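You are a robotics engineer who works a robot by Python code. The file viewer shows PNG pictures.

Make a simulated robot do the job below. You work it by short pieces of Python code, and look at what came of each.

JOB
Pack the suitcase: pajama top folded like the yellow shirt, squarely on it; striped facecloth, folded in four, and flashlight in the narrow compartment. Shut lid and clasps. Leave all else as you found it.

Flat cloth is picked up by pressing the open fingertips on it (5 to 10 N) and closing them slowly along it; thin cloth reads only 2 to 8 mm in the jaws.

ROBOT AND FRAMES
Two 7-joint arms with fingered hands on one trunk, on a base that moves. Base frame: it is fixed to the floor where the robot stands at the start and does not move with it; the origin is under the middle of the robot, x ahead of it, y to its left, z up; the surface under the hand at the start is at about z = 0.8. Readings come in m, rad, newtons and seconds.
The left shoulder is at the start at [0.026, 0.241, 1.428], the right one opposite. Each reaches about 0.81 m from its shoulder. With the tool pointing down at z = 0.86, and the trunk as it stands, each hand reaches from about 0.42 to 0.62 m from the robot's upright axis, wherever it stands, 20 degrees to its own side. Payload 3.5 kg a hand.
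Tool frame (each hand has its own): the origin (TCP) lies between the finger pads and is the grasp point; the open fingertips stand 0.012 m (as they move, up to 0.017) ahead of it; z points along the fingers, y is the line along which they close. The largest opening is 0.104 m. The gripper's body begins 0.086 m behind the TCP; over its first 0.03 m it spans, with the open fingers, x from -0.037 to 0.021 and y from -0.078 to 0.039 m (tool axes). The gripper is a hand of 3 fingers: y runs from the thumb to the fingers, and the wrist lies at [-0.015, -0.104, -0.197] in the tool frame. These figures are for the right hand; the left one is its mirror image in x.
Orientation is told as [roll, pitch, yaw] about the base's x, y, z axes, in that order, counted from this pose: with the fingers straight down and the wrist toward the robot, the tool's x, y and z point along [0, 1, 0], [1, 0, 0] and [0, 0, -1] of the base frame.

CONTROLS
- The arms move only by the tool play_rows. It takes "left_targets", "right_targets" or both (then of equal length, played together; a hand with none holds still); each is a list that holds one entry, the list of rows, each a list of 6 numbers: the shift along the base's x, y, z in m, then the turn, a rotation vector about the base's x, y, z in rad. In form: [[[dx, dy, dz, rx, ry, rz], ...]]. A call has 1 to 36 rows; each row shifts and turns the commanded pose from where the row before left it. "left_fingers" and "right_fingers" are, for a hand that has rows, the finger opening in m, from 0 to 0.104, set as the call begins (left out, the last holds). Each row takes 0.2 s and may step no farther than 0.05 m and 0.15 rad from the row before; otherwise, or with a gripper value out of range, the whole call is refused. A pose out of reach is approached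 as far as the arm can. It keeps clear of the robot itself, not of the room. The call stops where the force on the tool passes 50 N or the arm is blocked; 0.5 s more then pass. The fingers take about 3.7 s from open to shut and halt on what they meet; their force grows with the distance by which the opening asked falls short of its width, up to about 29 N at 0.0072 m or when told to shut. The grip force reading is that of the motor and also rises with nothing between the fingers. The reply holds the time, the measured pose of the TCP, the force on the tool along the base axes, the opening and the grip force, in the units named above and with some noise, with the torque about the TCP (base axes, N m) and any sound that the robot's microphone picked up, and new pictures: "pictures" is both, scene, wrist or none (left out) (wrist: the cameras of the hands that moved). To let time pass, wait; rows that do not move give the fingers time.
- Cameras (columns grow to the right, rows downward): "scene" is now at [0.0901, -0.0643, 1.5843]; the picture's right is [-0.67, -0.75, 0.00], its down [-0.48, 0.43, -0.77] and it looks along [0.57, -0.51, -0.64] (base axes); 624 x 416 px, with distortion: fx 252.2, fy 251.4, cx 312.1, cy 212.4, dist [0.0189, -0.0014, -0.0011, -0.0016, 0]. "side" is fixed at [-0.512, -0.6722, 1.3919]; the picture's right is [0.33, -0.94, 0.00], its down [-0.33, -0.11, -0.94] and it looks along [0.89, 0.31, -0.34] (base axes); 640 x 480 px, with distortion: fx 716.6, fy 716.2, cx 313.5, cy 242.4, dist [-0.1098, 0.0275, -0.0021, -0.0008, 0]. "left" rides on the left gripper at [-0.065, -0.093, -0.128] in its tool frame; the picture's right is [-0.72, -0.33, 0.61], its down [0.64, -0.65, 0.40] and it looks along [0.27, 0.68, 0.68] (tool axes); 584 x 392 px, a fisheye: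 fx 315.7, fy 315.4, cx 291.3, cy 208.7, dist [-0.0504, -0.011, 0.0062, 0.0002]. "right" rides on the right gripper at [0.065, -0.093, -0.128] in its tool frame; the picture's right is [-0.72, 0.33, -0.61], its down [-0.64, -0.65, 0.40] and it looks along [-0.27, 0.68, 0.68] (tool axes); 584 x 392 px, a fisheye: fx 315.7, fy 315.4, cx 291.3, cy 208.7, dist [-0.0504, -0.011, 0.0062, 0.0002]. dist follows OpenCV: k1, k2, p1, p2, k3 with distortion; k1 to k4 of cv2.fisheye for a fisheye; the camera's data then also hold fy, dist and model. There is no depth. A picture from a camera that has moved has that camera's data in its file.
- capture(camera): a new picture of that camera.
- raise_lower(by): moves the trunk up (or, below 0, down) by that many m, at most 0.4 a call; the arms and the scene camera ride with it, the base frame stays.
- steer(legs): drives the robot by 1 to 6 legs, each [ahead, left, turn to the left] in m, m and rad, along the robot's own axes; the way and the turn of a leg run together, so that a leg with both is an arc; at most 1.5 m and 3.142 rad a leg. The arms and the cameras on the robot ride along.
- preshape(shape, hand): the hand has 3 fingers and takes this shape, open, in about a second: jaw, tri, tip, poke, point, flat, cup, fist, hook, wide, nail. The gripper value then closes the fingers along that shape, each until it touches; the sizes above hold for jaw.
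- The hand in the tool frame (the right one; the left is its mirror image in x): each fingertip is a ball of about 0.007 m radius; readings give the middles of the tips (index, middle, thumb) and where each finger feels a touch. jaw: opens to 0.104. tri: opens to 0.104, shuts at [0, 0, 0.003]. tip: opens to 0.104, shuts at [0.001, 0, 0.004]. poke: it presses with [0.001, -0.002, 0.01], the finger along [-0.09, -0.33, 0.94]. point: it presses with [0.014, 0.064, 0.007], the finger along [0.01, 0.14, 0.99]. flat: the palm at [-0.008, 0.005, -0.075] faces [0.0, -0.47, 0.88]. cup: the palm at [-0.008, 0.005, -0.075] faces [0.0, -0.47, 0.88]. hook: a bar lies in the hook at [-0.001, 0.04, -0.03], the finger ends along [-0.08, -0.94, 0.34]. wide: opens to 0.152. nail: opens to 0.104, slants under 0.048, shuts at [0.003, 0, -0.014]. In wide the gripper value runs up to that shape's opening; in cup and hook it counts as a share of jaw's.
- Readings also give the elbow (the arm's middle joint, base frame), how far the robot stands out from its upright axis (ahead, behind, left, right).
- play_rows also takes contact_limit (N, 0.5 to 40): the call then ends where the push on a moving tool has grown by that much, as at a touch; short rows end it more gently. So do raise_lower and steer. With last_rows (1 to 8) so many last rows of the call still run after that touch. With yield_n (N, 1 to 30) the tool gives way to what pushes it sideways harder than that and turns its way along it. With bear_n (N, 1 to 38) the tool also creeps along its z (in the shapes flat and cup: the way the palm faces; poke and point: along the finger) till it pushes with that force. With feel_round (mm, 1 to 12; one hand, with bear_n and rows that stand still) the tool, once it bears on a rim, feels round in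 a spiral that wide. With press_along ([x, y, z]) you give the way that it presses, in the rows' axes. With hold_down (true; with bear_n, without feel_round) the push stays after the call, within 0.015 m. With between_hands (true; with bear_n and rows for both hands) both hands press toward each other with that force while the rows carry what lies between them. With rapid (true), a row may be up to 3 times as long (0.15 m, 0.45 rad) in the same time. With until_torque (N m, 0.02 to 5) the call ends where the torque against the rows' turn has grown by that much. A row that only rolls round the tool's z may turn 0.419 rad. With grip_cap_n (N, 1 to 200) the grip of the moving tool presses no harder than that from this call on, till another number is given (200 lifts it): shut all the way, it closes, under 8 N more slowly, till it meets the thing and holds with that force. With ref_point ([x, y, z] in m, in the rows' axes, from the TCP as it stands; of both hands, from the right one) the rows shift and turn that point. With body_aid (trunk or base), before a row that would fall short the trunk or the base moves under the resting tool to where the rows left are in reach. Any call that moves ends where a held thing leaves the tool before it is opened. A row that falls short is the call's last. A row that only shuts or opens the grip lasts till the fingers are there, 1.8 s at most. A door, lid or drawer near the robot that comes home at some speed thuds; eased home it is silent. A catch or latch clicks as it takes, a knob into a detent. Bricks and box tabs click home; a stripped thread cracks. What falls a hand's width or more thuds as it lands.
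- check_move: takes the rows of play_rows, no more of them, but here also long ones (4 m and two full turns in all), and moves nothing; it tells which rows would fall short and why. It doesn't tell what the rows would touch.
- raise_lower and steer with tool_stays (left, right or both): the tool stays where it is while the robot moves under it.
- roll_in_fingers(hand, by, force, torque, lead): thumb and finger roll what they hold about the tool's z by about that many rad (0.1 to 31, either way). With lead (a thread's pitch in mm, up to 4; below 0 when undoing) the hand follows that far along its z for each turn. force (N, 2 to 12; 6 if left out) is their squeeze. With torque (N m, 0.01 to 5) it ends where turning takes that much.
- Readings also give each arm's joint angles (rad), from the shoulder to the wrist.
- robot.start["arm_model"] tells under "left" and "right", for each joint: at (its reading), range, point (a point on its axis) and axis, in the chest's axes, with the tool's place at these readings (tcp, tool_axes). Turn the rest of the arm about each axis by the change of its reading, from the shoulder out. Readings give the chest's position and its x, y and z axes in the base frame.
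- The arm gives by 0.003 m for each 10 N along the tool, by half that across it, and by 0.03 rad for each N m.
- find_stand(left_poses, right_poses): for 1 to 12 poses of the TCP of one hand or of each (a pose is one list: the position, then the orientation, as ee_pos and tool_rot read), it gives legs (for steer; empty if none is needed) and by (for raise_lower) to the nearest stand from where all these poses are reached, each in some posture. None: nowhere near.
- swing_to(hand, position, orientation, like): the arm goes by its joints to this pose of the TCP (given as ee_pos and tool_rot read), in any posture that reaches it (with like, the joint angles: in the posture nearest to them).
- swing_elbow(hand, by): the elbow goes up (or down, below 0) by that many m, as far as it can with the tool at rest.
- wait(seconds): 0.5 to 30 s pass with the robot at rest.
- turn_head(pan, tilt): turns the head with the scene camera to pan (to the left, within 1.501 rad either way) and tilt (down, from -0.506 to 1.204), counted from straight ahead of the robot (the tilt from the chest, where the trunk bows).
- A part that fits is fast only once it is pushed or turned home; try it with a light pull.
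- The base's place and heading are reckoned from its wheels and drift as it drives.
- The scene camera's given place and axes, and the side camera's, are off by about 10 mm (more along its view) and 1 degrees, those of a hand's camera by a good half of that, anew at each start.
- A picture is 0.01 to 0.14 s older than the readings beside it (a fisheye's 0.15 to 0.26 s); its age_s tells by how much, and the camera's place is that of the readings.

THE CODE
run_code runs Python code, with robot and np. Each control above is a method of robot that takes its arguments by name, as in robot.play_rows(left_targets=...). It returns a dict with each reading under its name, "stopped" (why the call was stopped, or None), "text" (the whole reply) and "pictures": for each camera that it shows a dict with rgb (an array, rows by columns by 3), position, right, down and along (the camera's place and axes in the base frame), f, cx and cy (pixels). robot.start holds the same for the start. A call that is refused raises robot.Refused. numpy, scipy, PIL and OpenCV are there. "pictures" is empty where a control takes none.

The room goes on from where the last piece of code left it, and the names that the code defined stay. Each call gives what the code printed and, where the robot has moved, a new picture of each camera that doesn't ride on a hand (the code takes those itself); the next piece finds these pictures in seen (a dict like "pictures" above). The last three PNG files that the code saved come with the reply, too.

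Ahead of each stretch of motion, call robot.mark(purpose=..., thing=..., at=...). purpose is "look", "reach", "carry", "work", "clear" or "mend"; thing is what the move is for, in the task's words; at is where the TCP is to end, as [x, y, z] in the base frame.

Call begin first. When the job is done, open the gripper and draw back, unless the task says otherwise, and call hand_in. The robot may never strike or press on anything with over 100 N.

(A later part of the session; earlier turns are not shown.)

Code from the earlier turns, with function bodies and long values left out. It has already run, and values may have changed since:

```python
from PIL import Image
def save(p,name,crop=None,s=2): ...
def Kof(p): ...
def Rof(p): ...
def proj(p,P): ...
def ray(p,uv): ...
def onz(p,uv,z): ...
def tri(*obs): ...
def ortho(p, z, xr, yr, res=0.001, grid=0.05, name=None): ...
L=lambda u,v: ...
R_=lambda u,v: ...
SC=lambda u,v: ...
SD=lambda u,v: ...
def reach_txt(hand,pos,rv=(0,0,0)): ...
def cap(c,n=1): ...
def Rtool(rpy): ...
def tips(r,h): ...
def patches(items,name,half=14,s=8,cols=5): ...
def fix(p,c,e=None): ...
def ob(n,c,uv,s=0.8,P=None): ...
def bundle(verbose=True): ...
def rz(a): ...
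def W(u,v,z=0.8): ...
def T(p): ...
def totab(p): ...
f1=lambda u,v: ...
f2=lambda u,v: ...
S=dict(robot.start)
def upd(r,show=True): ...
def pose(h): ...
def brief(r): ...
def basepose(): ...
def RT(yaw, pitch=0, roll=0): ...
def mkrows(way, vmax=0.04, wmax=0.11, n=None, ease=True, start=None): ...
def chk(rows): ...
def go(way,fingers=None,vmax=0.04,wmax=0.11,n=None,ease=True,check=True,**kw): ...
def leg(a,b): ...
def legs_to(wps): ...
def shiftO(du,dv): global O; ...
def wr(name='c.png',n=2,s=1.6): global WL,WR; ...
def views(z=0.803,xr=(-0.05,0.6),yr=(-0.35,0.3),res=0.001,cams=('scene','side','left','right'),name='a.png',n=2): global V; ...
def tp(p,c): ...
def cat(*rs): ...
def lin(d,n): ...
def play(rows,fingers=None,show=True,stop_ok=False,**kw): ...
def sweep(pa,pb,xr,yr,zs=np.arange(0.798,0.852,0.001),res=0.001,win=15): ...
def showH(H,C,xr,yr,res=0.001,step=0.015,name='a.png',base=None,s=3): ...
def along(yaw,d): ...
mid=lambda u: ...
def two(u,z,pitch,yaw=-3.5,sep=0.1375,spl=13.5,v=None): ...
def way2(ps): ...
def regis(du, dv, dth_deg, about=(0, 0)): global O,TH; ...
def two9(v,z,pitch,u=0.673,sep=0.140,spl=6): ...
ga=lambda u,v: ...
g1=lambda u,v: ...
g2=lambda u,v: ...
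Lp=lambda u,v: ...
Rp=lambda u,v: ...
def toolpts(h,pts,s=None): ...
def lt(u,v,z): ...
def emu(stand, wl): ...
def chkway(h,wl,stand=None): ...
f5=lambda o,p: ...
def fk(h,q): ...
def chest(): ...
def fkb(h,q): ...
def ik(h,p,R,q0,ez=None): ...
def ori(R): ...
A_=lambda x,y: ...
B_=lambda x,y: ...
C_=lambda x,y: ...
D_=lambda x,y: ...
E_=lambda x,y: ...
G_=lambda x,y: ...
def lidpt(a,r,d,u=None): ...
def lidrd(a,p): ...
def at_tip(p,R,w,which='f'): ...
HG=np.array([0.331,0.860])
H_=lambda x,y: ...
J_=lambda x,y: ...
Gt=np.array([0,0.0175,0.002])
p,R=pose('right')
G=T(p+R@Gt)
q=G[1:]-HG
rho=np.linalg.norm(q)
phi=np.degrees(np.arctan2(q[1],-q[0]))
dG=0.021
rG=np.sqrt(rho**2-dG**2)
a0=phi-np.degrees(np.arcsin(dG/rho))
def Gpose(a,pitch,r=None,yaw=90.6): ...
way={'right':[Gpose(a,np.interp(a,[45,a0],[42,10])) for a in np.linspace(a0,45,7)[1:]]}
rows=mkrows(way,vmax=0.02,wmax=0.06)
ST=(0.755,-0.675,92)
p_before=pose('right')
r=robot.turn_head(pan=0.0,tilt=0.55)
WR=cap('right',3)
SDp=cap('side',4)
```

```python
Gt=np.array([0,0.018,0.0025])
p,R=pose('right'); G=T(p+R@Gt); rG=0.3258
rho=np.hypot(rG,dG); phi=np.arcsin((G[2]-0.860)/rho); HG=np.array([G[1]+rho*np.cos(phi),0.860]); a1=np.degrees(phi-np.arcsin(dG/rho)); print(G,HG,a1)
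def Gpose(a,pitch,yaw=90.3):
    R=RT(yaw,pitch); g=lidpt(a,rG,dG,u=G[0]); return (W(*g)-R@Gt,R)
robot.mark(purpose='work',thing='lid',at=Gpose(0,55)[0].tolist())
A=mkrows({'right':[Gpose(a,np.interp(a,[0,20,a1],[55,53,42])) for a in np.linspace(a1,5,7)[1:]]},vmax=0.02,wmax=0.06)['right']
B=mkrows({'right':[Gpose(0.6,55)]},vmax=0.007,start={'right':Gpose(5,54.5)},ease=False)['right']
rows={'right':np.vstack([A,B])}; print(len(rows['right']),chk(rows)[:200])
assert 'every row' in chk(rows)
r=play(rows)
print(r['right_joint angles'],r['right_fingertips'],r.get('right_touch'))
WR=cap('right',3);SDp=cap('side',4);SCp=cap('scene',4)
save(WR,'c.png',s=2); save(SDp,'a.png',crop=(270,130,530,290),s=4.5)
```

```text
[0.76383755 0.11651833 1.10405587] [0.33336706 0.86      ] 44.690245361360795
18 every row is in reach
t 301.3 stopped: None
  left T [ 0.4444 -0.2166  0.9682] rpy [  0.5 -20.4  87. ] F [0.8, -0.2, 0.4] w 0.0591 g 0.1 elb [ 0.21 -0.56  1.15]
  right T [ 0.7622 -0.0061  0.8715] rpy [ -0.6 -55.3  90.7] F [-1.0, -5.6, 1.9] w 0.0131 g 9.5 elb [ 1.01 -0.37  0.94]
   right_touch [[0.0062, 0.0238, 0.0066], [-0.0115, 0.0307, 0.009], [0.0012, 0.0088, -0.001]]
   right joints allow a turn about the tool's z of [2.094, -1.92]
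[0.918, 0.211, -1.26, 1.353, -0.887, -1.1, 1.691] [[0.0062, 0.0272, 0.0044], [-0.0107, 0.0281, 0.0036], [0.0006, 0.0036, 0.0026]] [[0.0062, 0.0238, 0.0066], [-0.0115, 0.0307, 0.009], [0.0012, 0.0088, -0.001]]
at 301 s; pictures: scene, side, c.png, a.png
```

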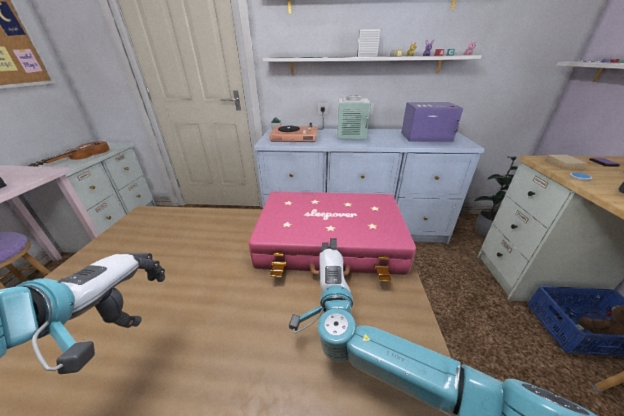

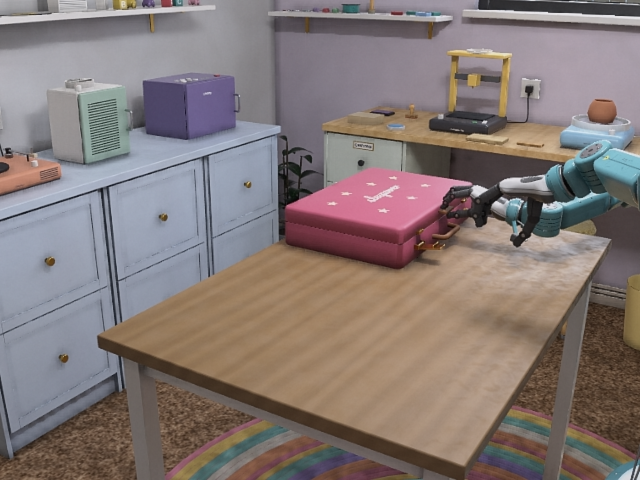

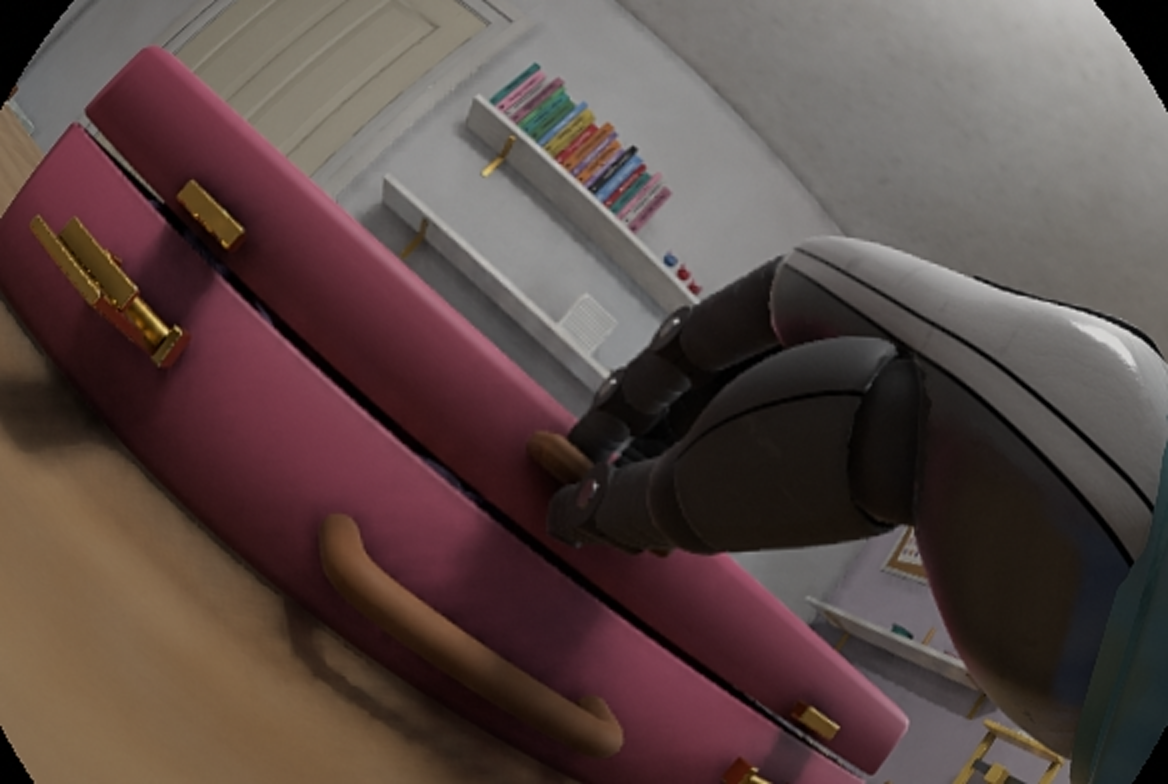

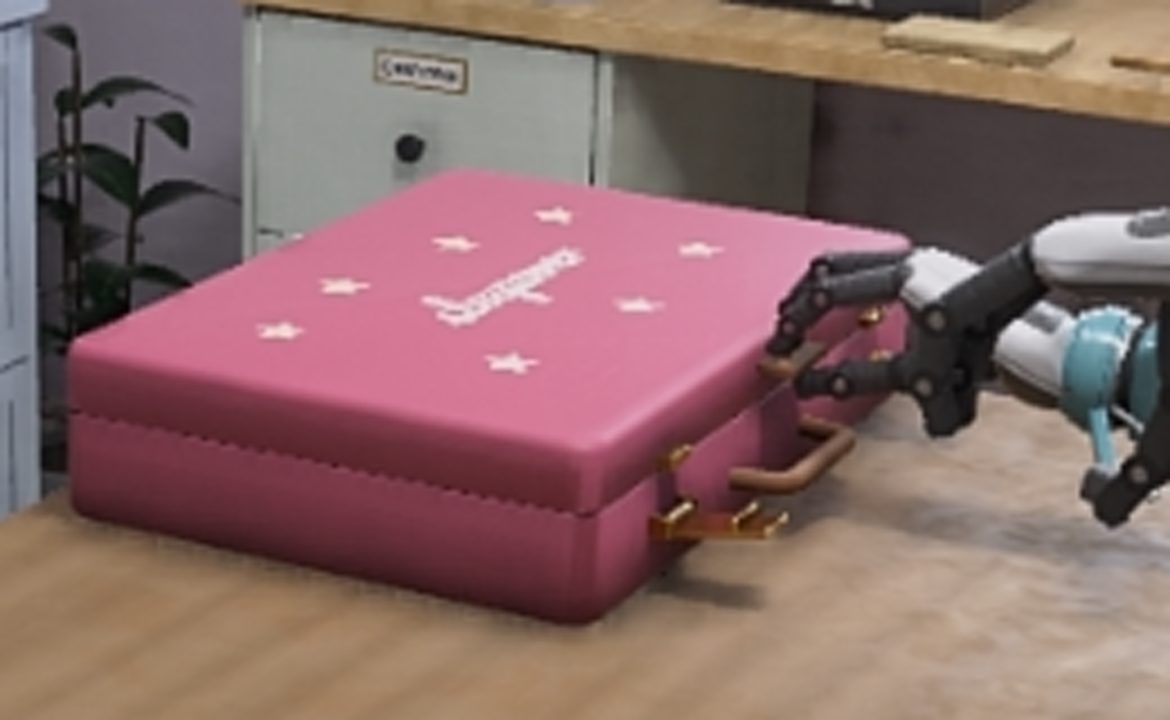

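```python
sc=tp(SCp,'scene'); rr=tp(WR,'right'); sd=tp(SDp,'side')
i1=ortho(sc,0.838,(0.52,1.02),(-0.09,0.06),res=0.0005,grid=0.025)
i2=ortho(sc,0.893,(0.52,1.02),(-0.03,0.12),res=0.0005,grid=0.025)
Image.fromarray(np.hstack([i1,i2])).save('a.png')
save(WR,'b.png',crop=(0,70,150,200),s=7)
save(SCp,'c.png',crop=(255,240,405,290),s=8)
print(T(tips(S,'right')[2]), proj(sc,np.array([T(t) for t in tips(S,'right')])), proj(sd,np.array([T(t) for t in tips(S,'right')])))
```

```text
[ 0.76159039 -0.00191957  0.87297555] [[325.67457899 249.49436648]
 [332.12959276 249.33681323]
 [327.66450805 258.65065016]] [[444.17848146 205.54324217]
 [446.90235499 203.23823041]
 [450.44824618 213.25575965]]
at 301 s; pictures: a.png, b.png, c.png
```

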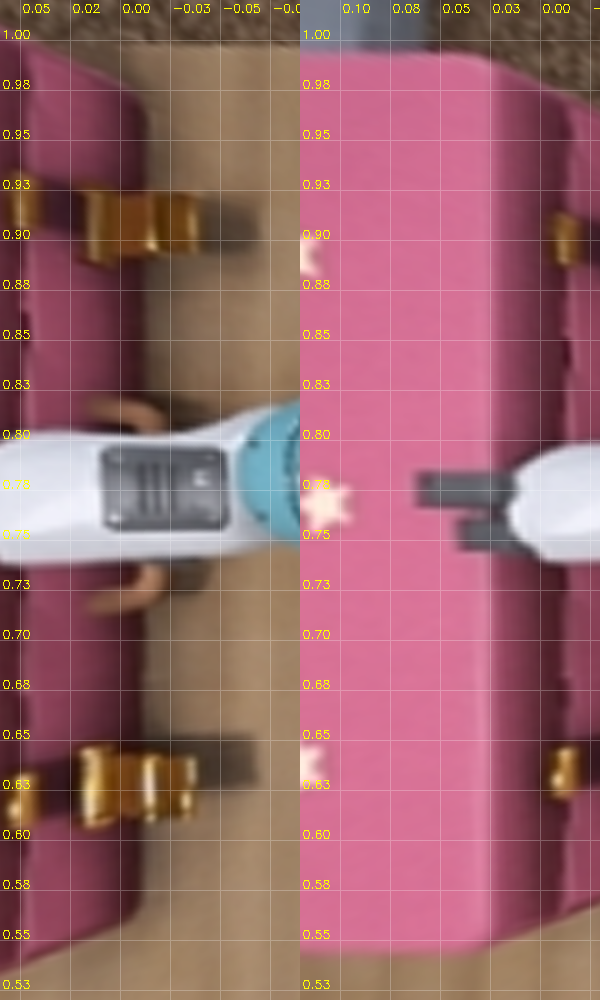

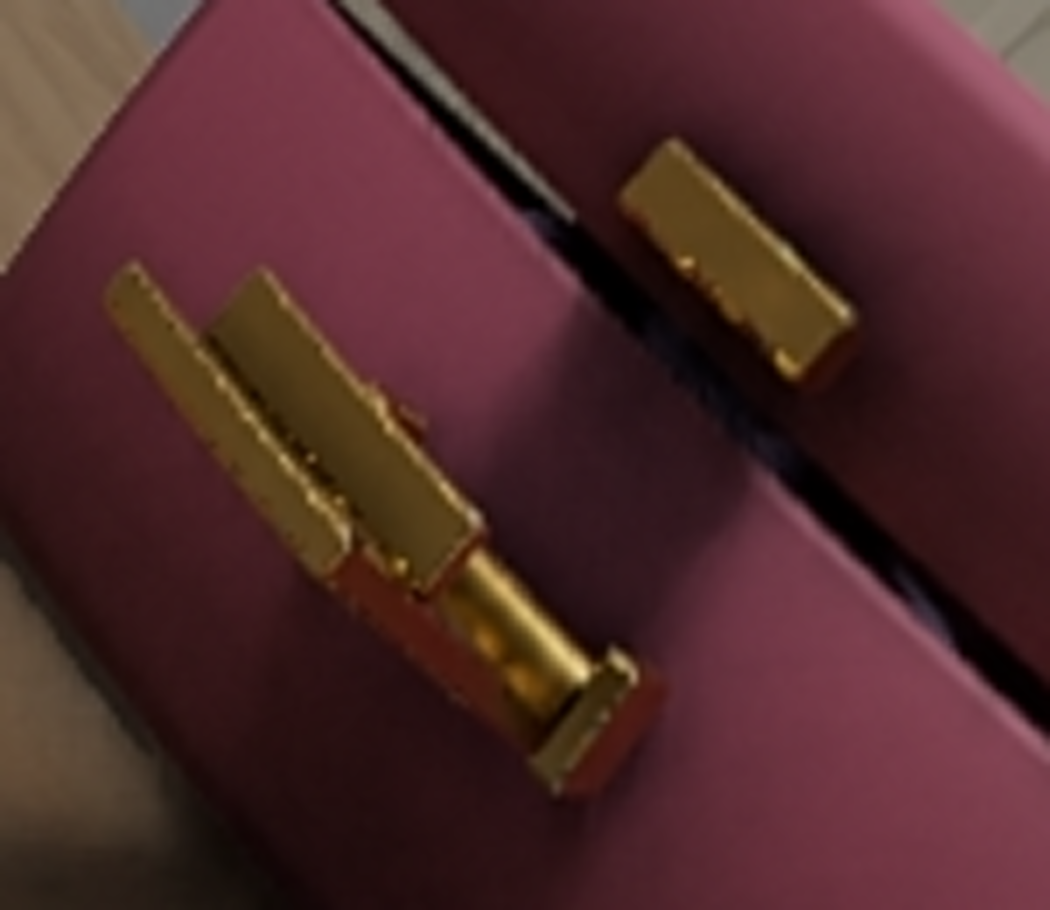

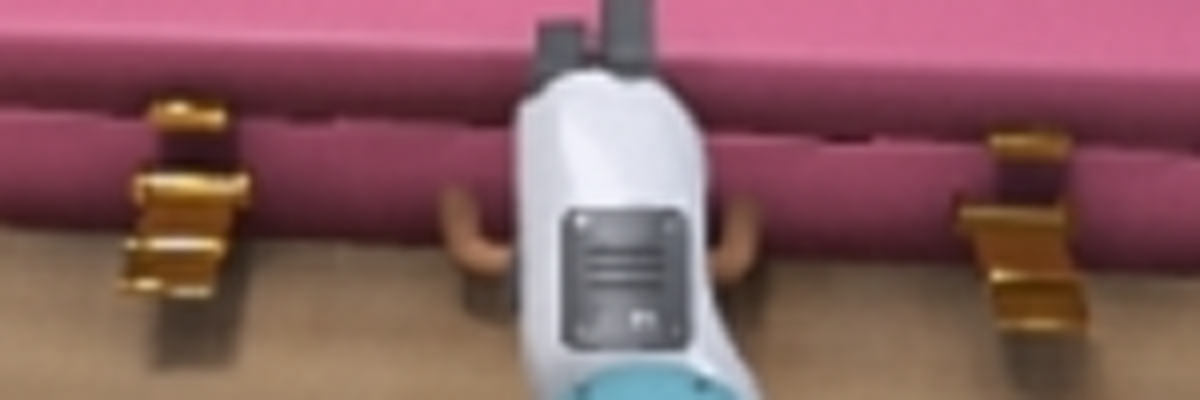

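```python
K_=lambda x,y:((x+.5)/7-.5,70+(y+.5)/7-.5); M_=lambda x,y:(255+(x+.5)/8-.5,240+(y+.5)/8-.5)
print('L tip',tri((rr,K_(240,392)),(sc,M_(167,288))),'L stud',tri((rr,K_(765,230)),(sc,M_(188,112))))
robot.mark(purpose='clear',thing='lid (its tab)',at=W(0.765,-0.012,0.871).tolist())
r=play({'right':np.vstack([lin([0,-0.002,-0.001],1),np.zeros((2,6)),lin([0,-0.003,0],1)])},{'right':0.04},grip_cap_n=200)
print(r['right_fingertips'],r.get('right_touch'))
RC=RT(98,55); wC=0.096
robot.mark(purpose='reach',thing='lid and right clasp',at=at_tip([0.908,-0.06,0.824],RC,wC,'t')[0].tolist())
way={'right':[(W(0.775,-0.04,0.876),RT(91,55)),at_tip([0.85,-0.075,0.836],RT(95,55),wC,'t'),at_tip([0.90,-0.068,0.826],RC,wC,'t'),at_tip([0.908,-0.06,0.824],RC,wC,'t')],
     'left':[(W(0.48,-0.17,0.975),RT(85,22)),(W(0.62,-0.04,0.985),RT(78,27)),(W(0.745,0.055,0.955),RT(72,30)),(W(0.775,0.075,0.918),RT(70,30))]}
r=go(way,{'right':wC,'left':0.0},vmax=0.032)
print([T(t).round(4) for t in tips(r,'right')],[T(t).round(4) for t in tips(r,'left')])
wr('c.png');SDp=cap('side',4);SCp=cap('scene',4)
save(SDp,'a.png',crop=(340,110,600,290),s=4.5)
```

```text
L tip (array([ 0.6274, -0.0375,  0.841 ]), array([0.0002, 0.0002])) L stud (array([0.6288, 0.0129, 0.8721]), array([0.0006, 0.0006]))
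t 302.5 stopped: None
  left T [ 0.4442 -0.2164  0.9681] rpy [  0.5 -20.4  87. ] F [1.1, 0.1, 0.3] w 0.0591 g 0.1 elb [ 0.21 -0.56  1.15]
  right T [ 0.7624 -0.0109  0.8684] rpy [ -0.3 -54.6  90.6] F [-2.2, -4.7, -0.3] w 0.0534 g 0.0 elb [ 1.02 -0.37  0.94]
   right_touch [None, [-0.0148, 0.043, 0.0117], None]
   right joints allow a turn about the tool's z of [2.094, -2.094]
[[0.0064, 0.047, 0.0026], [-0.0107, 0.043, 0.0025], [0.0009, -0.0247, 0.0034]] [None, [-0.0148, 0.043, 0.0117], None]
t 306.8 stopped: None
  left T [0.7753 0.075  0.9179] rpy [ -0.1 -29.9  69.9] F [1.6, -0.2, 0.2] w 0.0 g 3.1 elb [ 0.53 -0.31  1.08]
  right T [ 0.9048 -0.0293  0.8734] rpy [  0.2 -55.4  97.3] F [-1.5, -1.8, 0.1] w 0.0948 g 0.1 elb [ 1.16 -0.42  0.97]
   left joints allow a turn about the tool's z of [0.175, -0.873]
   right joints allow a turn about the tool's z of [3.316, -5.411]
[array([0.8942, 0.0042, 0.9166]), array([0.9113, 0.0062, 0.9164]), array([ 0.9091, -0.0587,  0.825 ])] [array([0.7838, 0.0781, 0.9172]), array([0.7665, 0.0814, 0.9166]), array([0.774 , 0.0706, 0.9133])]
at 307 s; pictures: scene, side, c.png, a.png
```

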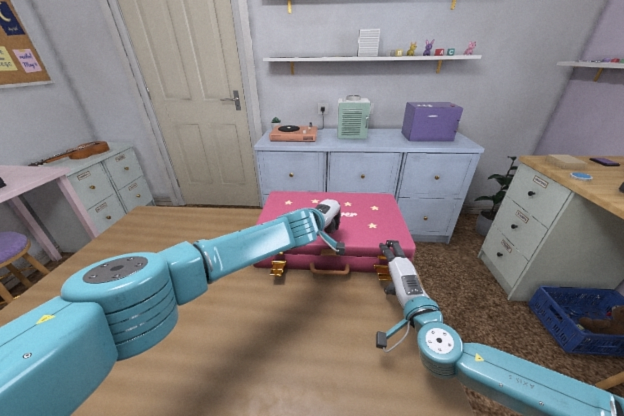

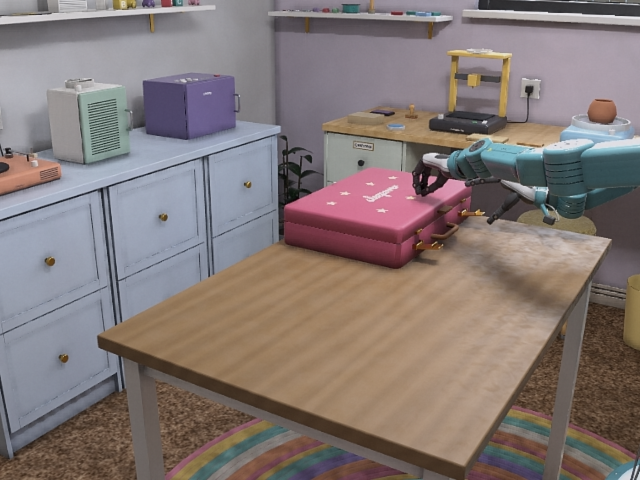

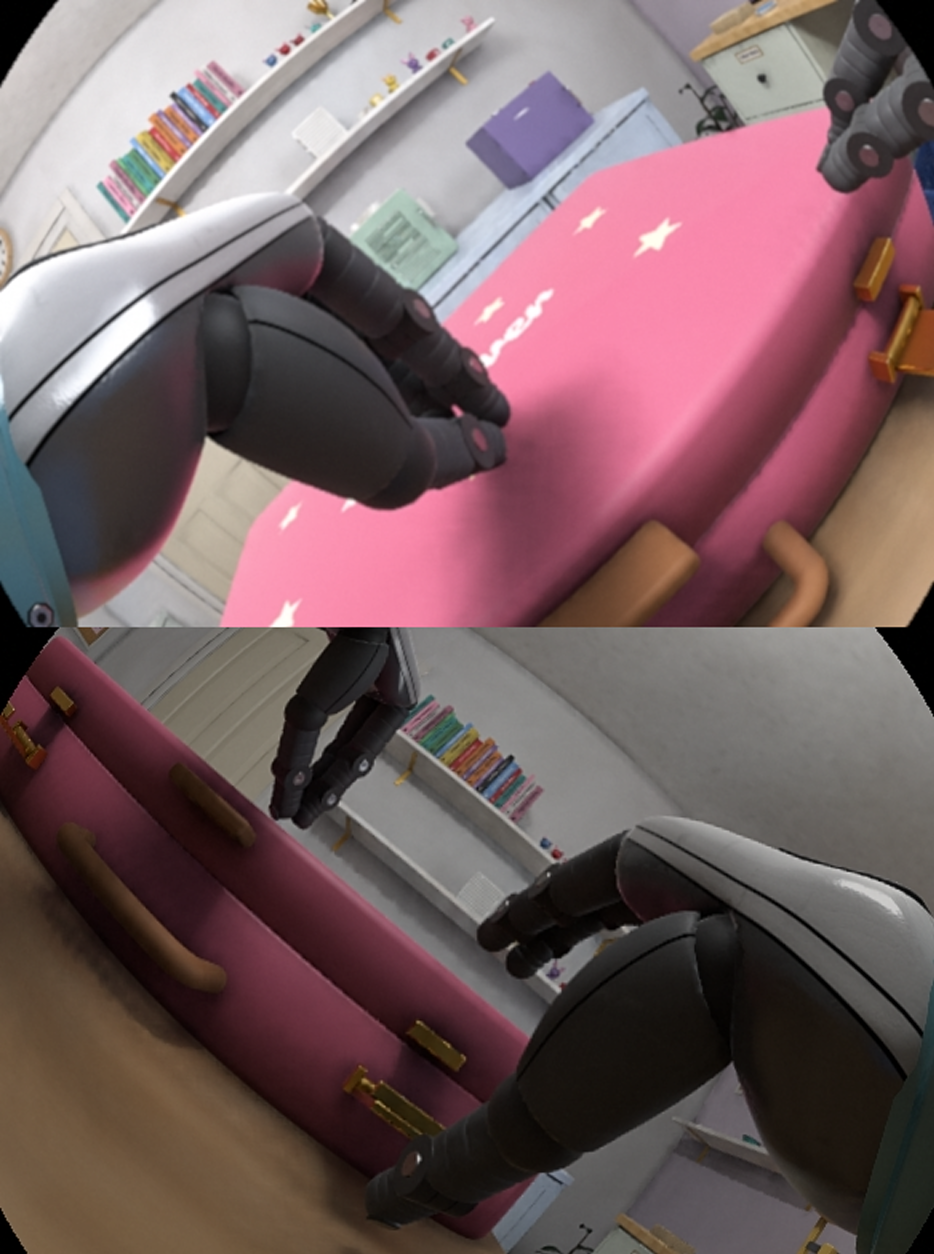

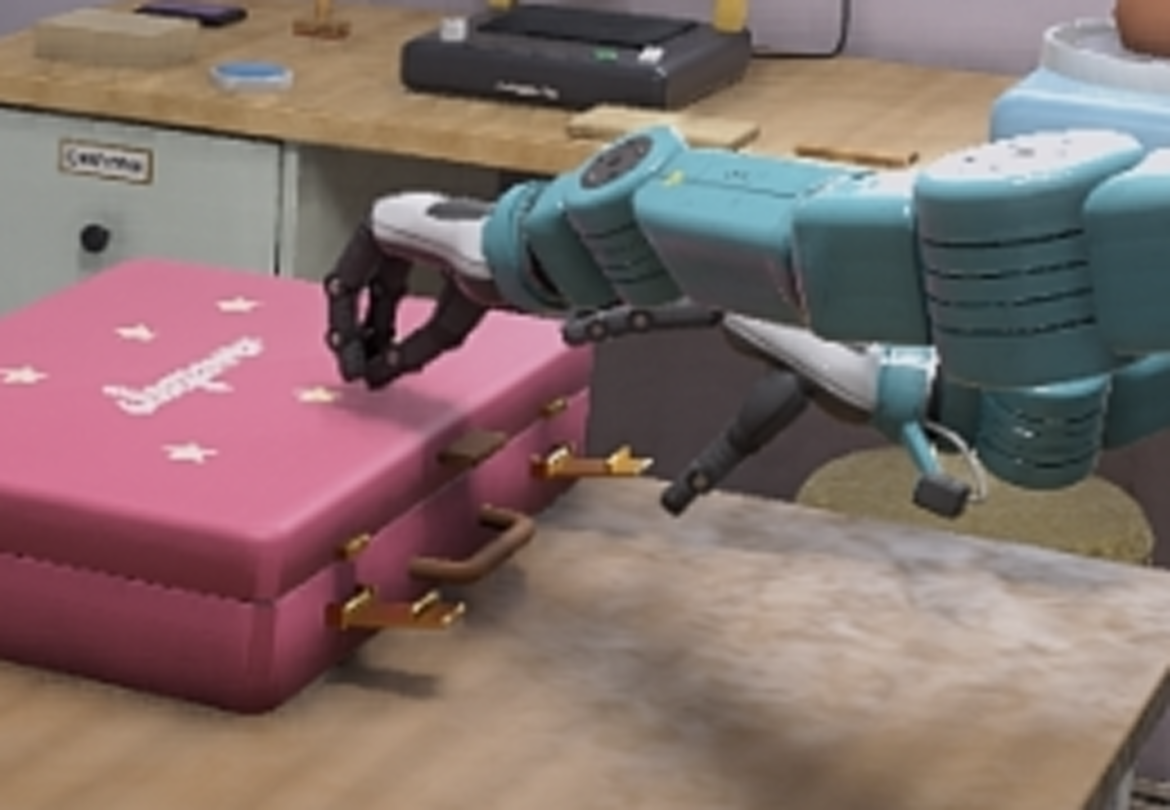

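```python
ll=tp(WL,'left'); rr=tp(WR,'right'); sd=tp(SDp,'side'); sc=tp(SCp,'scene')
N_=lambda x,y:((x+.5)/1.6-.5,(y+.5)/1.6-.5); P_=lambda x,y:N_(x,y-627); Q_=lambda x,y:(340+(x+.5)/4.5-.5,110+(y+.5)/4.5-.5)
print('stud R',tri((ll,N_(880,270)),(rr,P_(435,1045))))
print('left ear',tri((ll,N_(886,368)),(rr,P_(353,1081))))
tt=T(tips(S,'right')[2]); print('thumb in side',((proj(sd,tt[None])+.5-[340,110])*4.5-.5))
for nm,px in (('thumb',(677,497)),('tip',(643,465)),('hinge',(555,460))):
    d=ray(sd,Q_(*px))[0]; print(nm,(sd['position']+d*(0.909-sd['position'][0])/d[0]).round(4))
robot.mark(purpose='work',thing='lid (hold it down)',at=W(0.775,0.075,0.903).tolist())
r=play({'left':lin([0,0,-0.010],3)})
r=play({'left':np.zeros((7,6))},bear_n=15,hold_down=True,press_along=[0,0,-1])
print(r['text'][:900])
```

```text
stud R (array([0.9056, 0.0106, 0.8689]), array([0.0004, 0.0004]))
left ear (array([0.8891, 0.0102, 0.8369]), array([0.0005, 0.0005]))
thumb in side [[684.21265612 494.73354283]]
thumb [ 0.909  -0.0545  0.8229]
tip [ 0.909  -0.0331  0.8382]
hinge [0.909  0.0194 0.8323]
t 307.9 stopped: None
  left T [0.7751 0.0748 0.9093] rpy [ -0.2 -29.8  69.9] F [1.4, 0.1, 1.2] w 0.0 g 23.7 elb [ 0.53 -0.32  1.08]
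  right T [ 0.9046 -0.0297  0.8727] rpy [  0.2 -55.4  97.3] F [-1.1, -1.6, 0.0] w 0.0948 g 0.0 elb [ 1.16 -0.42  0.97]
   left joints allow a turn about the tool's z of [0.175, -0.698]
t 309.6 stopped: None
  left T [0.7755 0.0744 0.9056] rpy [  0.  -30.4  69.7] F [-1.2, -2.9, 15.6] w 0.0 g 4.6 elb [ 0.53 -0.32  1.08]
  right T [ 0.9043 -0.031   0.8736] rpy [  0.2 -55.5  97.4] F [-1.1, -1.4, 0.2] w 0.0948 g 0.1 elb [ 1.16 -0.42  0.97]
   left_mean force [-0.48, -1.52, 11.91]
   left_still pressing with 15
   right_mean force [-1.1, -1.49, 0.08]
   left joints allow a turn about the tool's z of [0.175, -0.698]
time: 309.6
left_ee_pos: [1.1525, -0.3916, 0.9056]
left_tool_rot: [0.0, -0.531, 0.981]
left_force: [-1.2, -2.9, 15.6]
left_mean force: [-0.48, -1.52, 11.91]
left_still pressing with: 15
left_ft_torque: [0.03, 0.18, 0.17]
left_gripper_width: 0.0
left_finger_force: 4.6
left_shape: jaw
left_fingertips: [[-0.0067, 0.0022, 0.0037], [0.0107, 0.003, 0.0025], [0.0018, 0.0012, 0.0001]]
left_joint angles: [1.456, -0.031, -1.525, 0.749, 0.361, -0.435, 1.086]
left_elbow: [0.824, -0.716, 1.075]
right_ee_pos: [1.2533, -0.5241, 0.8736]
right_tool_rot: [0.004, -0.969, 1.466]
right_force: [-1.1, -1.4, 0.2]
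right_mean force: [-1.1, -1.49, 0.08]
right_ft_torque: [-0.02, 0.0, -0.16]
right_gripper_width: 0.0948
right_finger_force: 0.1
right_shape: jaw
right_fingertips: [[0.0062, 0.0552, 0.0039], [-0.011, 0.0549, 0.0038], [-0.0005, -0.0567, 0.003]]
right_joint angles: [0.834, 0.724, -1.225, 1.7, -0.915, -0.87
at 310 s; pictures: scene, side
```

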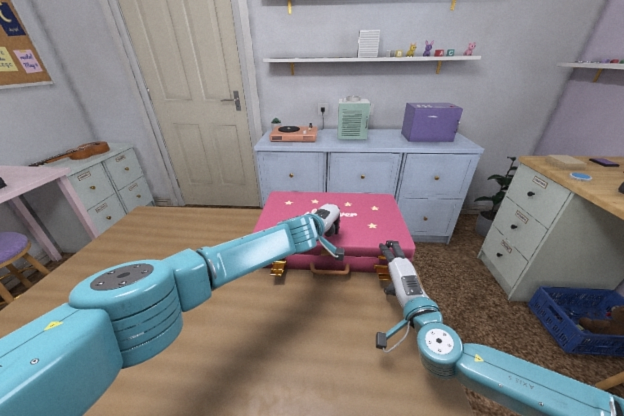

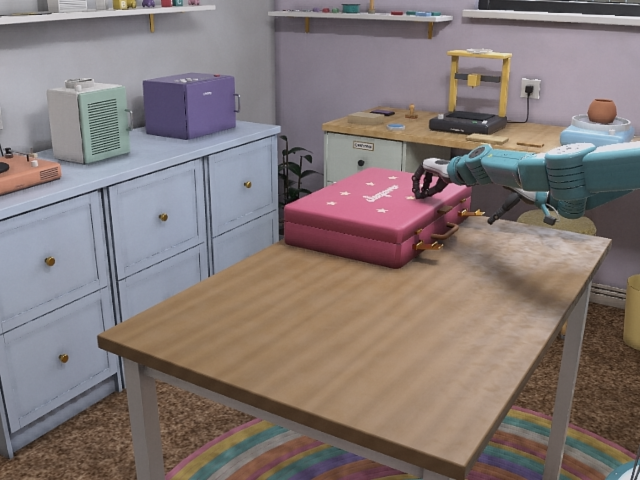

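```python
def cl(u,hv,th,rad=0.043,off=0.0105,hz=0.835):
    t=np.radians(th); p=np.array([hv,hz])+rad*np.array([-np.cos(t),np.sin(t)])-off*np.array([np.sin(t),np.cos(t)]); return [u,p[0],p[1]]
robot.mark(purpose='work',thing='right clasp',at=at_tip(cl(0.907,0.0135,90),RC,wC,'t')[0].tolist())
way={'right':[at_tip([0.907,-0.042,0.8235],RC,wC,'t')]+[at_tip(cl(0.907,0.0135,t),RC,wC,'t') for t in (8,25,45,65)]}
r=go(way,vmax=0.011)
print(r.get('right_touch'),T(tips(r,'right')[2]),r['right_fingertips'])
wr('c.png');SDp=cap('side',4)
save(SDp,'a.png',crop=(400,160,540,270),s=8)
```

```text
t 312.6 stopped: None
  left T [0.7755 0.0744 0.9055] rpy [ -0.  -30.5  69.7] F [-1.1, -3.0, 15.0] w 0.0 g 5.2 elb [ 0.53 -0.32  1.08]
  right T [0.9025 0.0167 0.917 ] rpy [  0.2 -55.1  98. ] F [-1.2, -2.1, -0.7] w 0.0888 g 0.1 elb [ 1.15 -0.39  0.99]
   left_still pressing with 15
   right_touch [None, None, [-0.0014, -0.0476, 0.0065]]
   right joints allow a turn about the tool's z of [3.491, -5.411]
[None, None, [-0.0014, -0.0476, 0.0065]] [ 0.90588782 -0.01219286  0.8729438 ] [[0.0062, 0.0552, 0.0039], [-0.011, 0.0549, 0.0038], [0.0006, -0.0528, 0.0013]]
at 313 s; pictures: scene, side, c.png, a.png
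```

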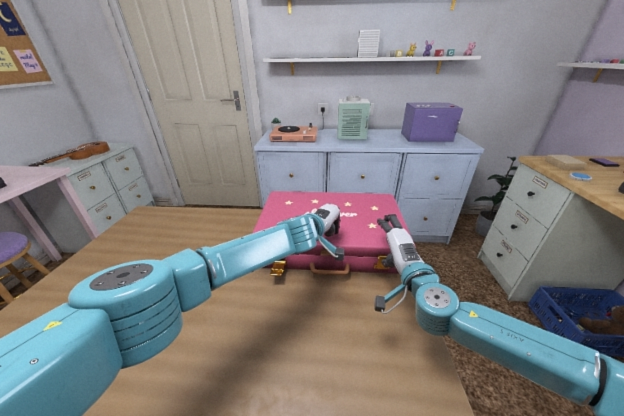

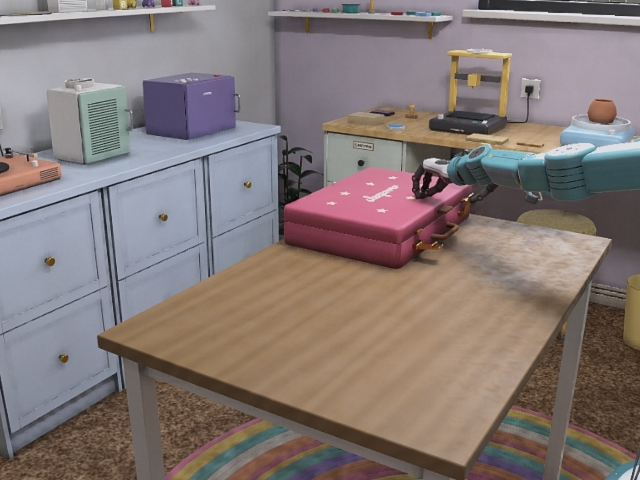

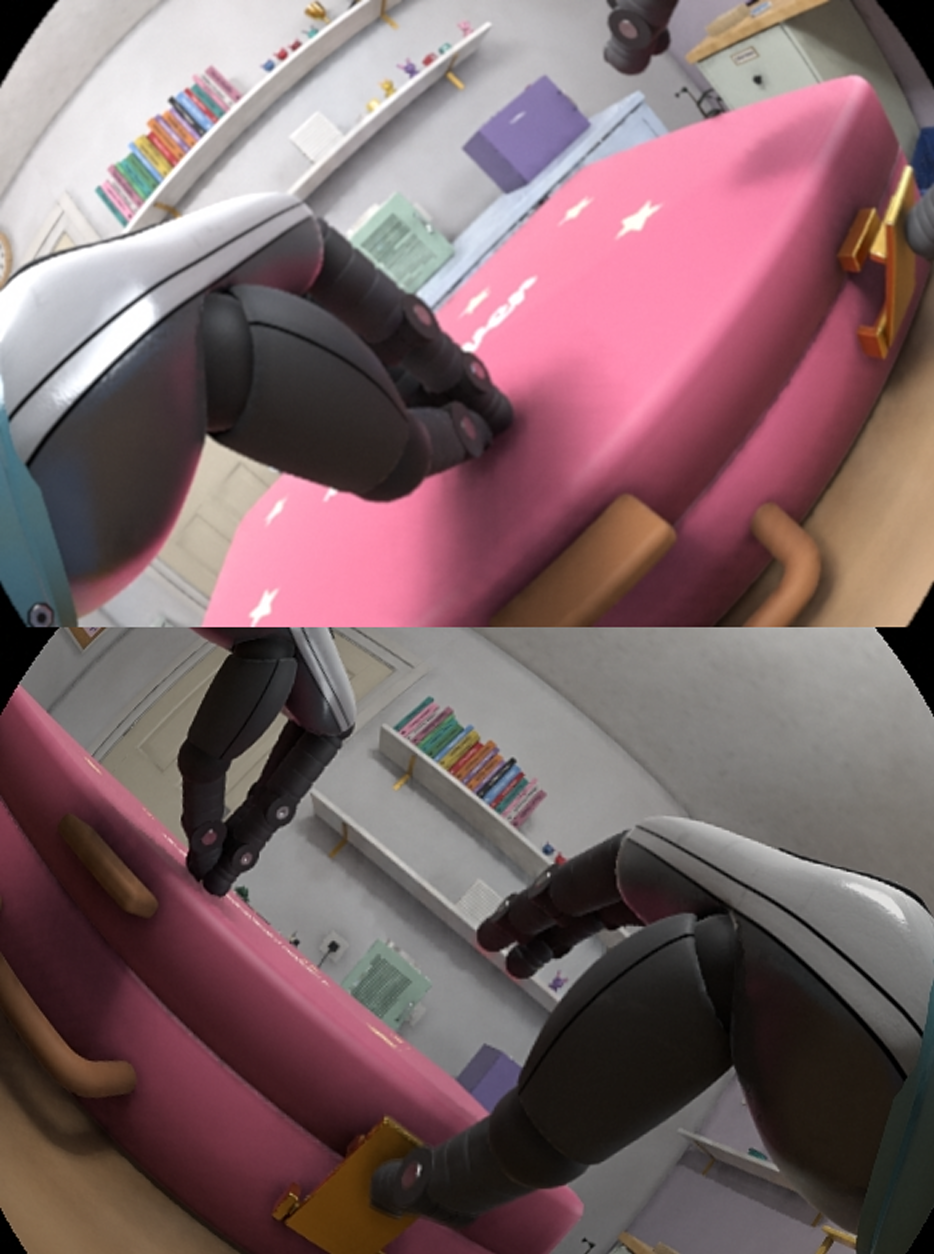

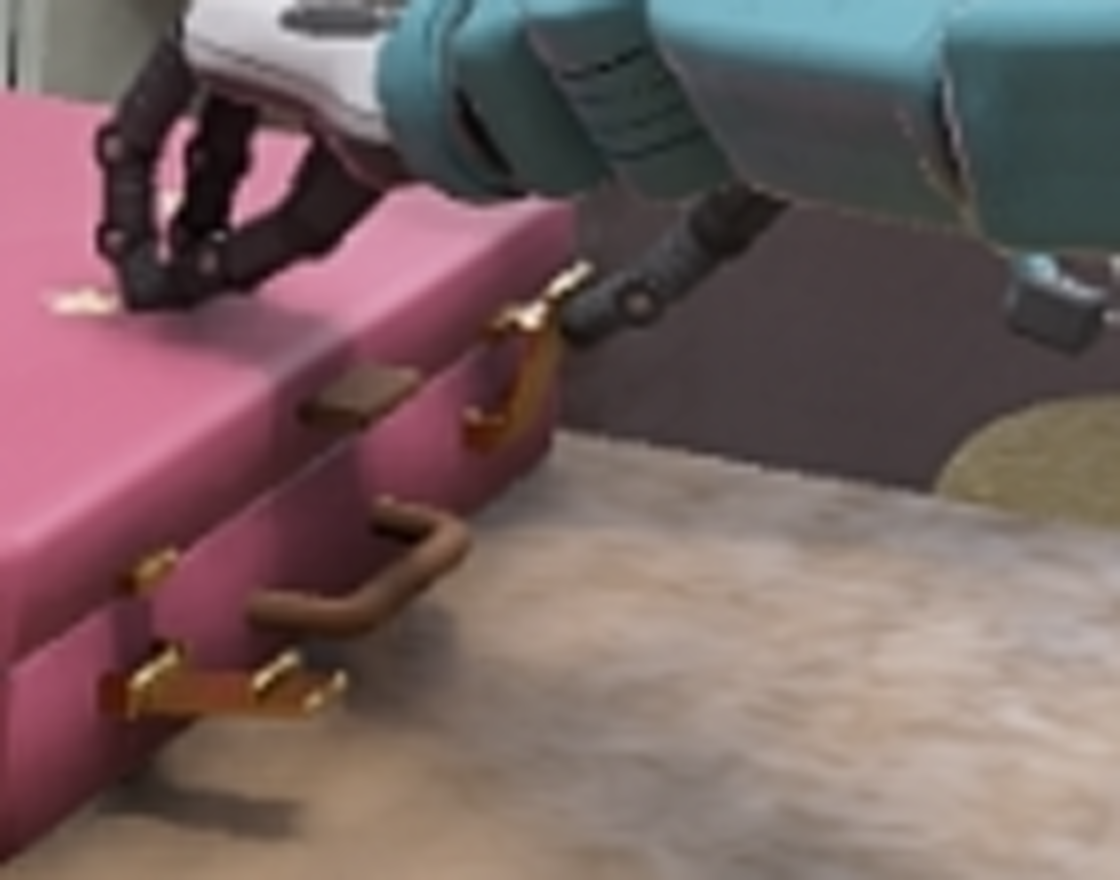

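```python
r=play({'right':np.vstack([lin([0,0.012,0.0035],4),lin([0,0.014,0.0],7)])},contact_limit=10,stop_ok=True)
print(r.get('right_touch'),T(tips(r,'right')[2]),r['right_fingertips']); print([l for l in r['text'].split('\n') if 'sound' in l or 'click' in l or 'heard' in l])
wr('c.png');SDp=cap('side',4)
save(SDp,'a.png',crop=(400,160,540,270),s=8)
```

```text
t 315.8 stopped: None
  left T [0.7745 0.0763 0.9052] rpy [  0.2 -30.6  69.7] F [0.9, 3.3, 13.3] w 0.0 g 5.0 elb [ 0.53 -0.32  1.08]
  right T [0.9033 0.0403 0.9182] rpy [  0.1 -54.3  98.1] F [-1.9, -8.7, -1.8] w 0.0902 g 0.0 elb [ 1.14 -0.37  1.  ]
   left_still pressing with 15
   left_touch [None, [0.0105, 0.0028, 0.0087], None]
   right_touch [None, None, [-0.002, -0.0524, 0.0058]]
   right joints allow a turn about the tool's z of [3.491, -5.411]
   heard click
[None, None, [-0.002, -0.0524, 0.0058]] [0.90860211 0.00999063 0.87145242] [[0.0062, 0.0552, 0.0039], [-0.011, 0.0549, 0.0038], [-0.001, -0.0559, 0.0023]]
['heard: click']
at 316 s; pictures: scene, side, c.png, a.png
```

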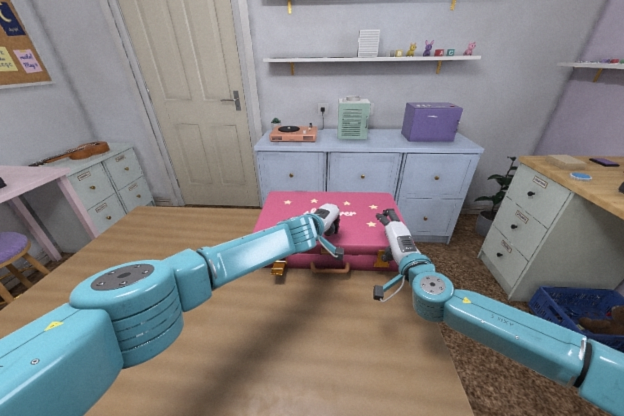

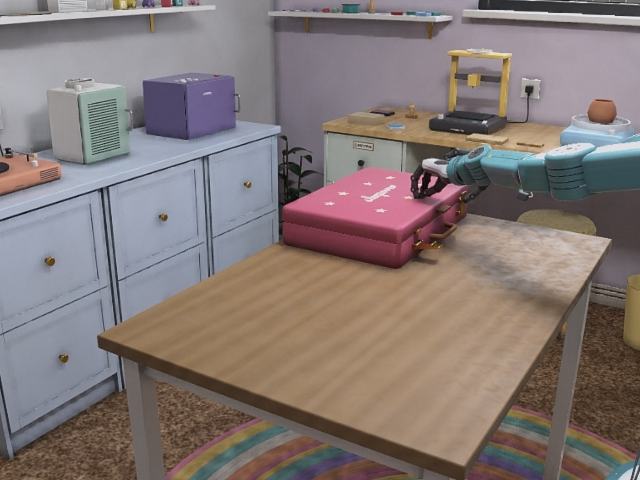

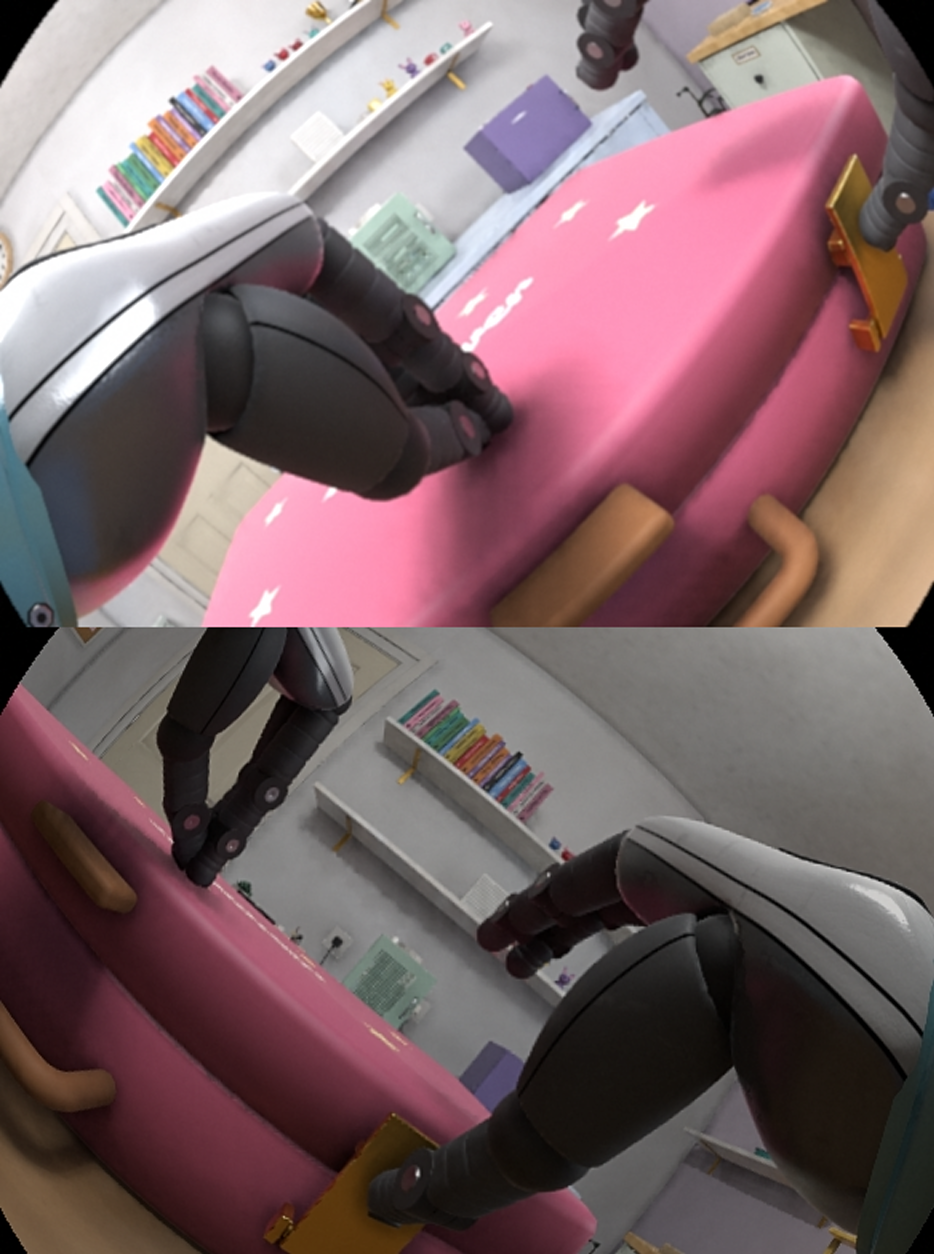

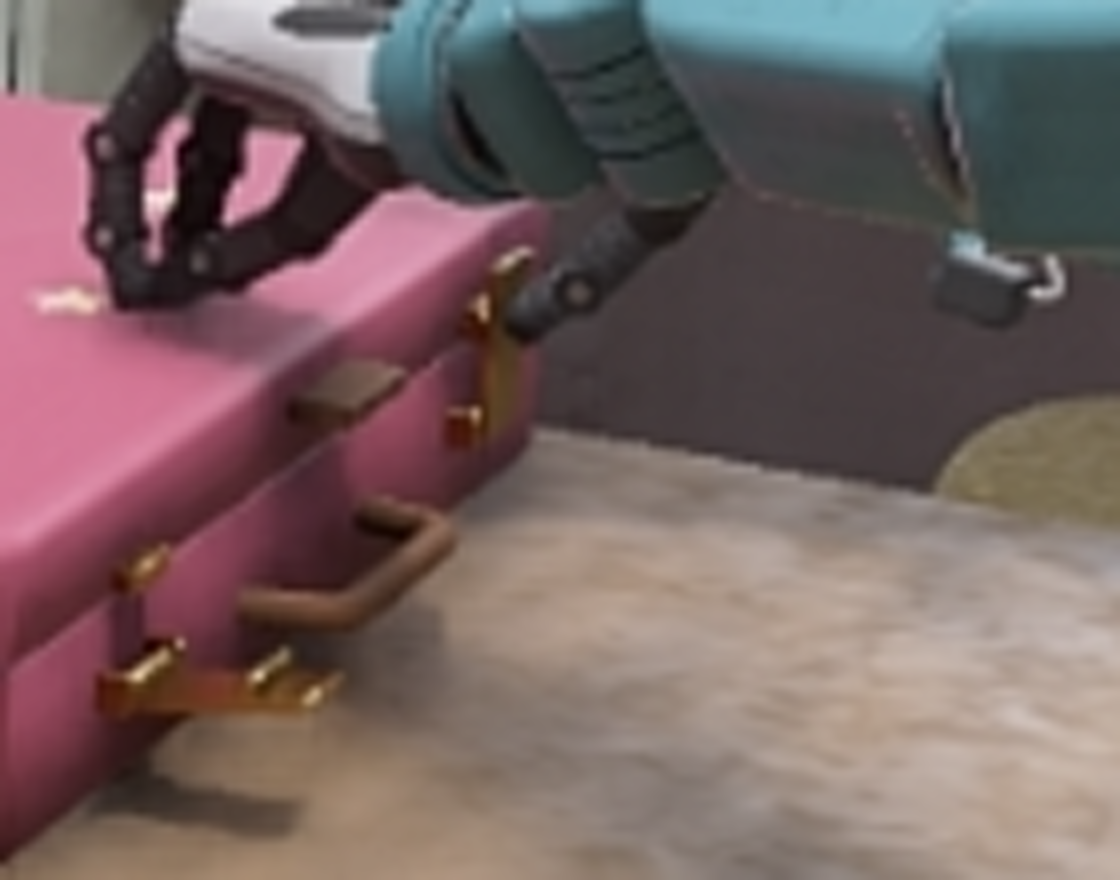

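```python
LC=RT(82,55)
robot.mark(purpose='reach',thing='left clasp and lid',at=at_tip([0.628,-0.06,0.824],LC,wC,'t')[0].tolist())
way={'left':[(W(0.768,0.068,0.93),RT(70,31)),(W(0.715,0.0,0.955),RT(74,40)),(W(0.655,-0.055,0.925),RT(79,50)),at_tip([0.63,-0.072,0.836],LC,wC,'t'),at_tip([0.628,-0.06,0.824],LC,wC,'t')],
     'right':[(W(0.904,0.018,0.921),RT(98,54)),(W(0.895,0.01,0.96),RT(100,47)),(W(0.845,0.05,0.965),RT(104,37)),(W(0.79,0.078,0.94),RT(107,31)),(W(0.775,0.082,0.916),RT(108,30))]}
r=go(way,{'left':wC,'right':0.0},vmax=0.026)
print([T(t).round(4) for t in tips(r,'right')],[T(t).round(4) for t in tips(r,'left')])
wr('c.png');SDp=cap('side',4);SCp=cap('scene',4)
save(SDp,'a.png',crop=(340,110,600,290),s=4.5)
```

```text
t 320.1 stopped: None
  left T [ 0.6331 -0.0333  0.8631] rpy [ -0.6 -54.2  82.7] F [2.6, -0.3, -0.2] w 0.0968 g 0.0 elb [ 0.37 -0.41  0.97]
  right T [0.775  0.0849 0.9166] rpy [ -0.  -30.5 108.2] F [-0.7, -1.3, -0.2] w 0.0018 g 0.0 elb [ 1.04 -0.3   1.07]
   left joints allow a turn about the tool's z of [5.411, -2.967]
   right joints allow a turn about the tool's z of [1.222, -0.349]
[array([0.7673, 0.0879, 0.9155]), array([0.7855, 0.0924, 0.9146]), array([0.7791, 0.0745, 0.9071])] [array([6.431e-01, 5.000e-04, 9.026e-01]), array([0.6267, 0.0039, 0.9052]), array([ 0.6291, -0.0635,  0.8158])]
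at 320 s; pictures: scene, side, c.png, a.png
```

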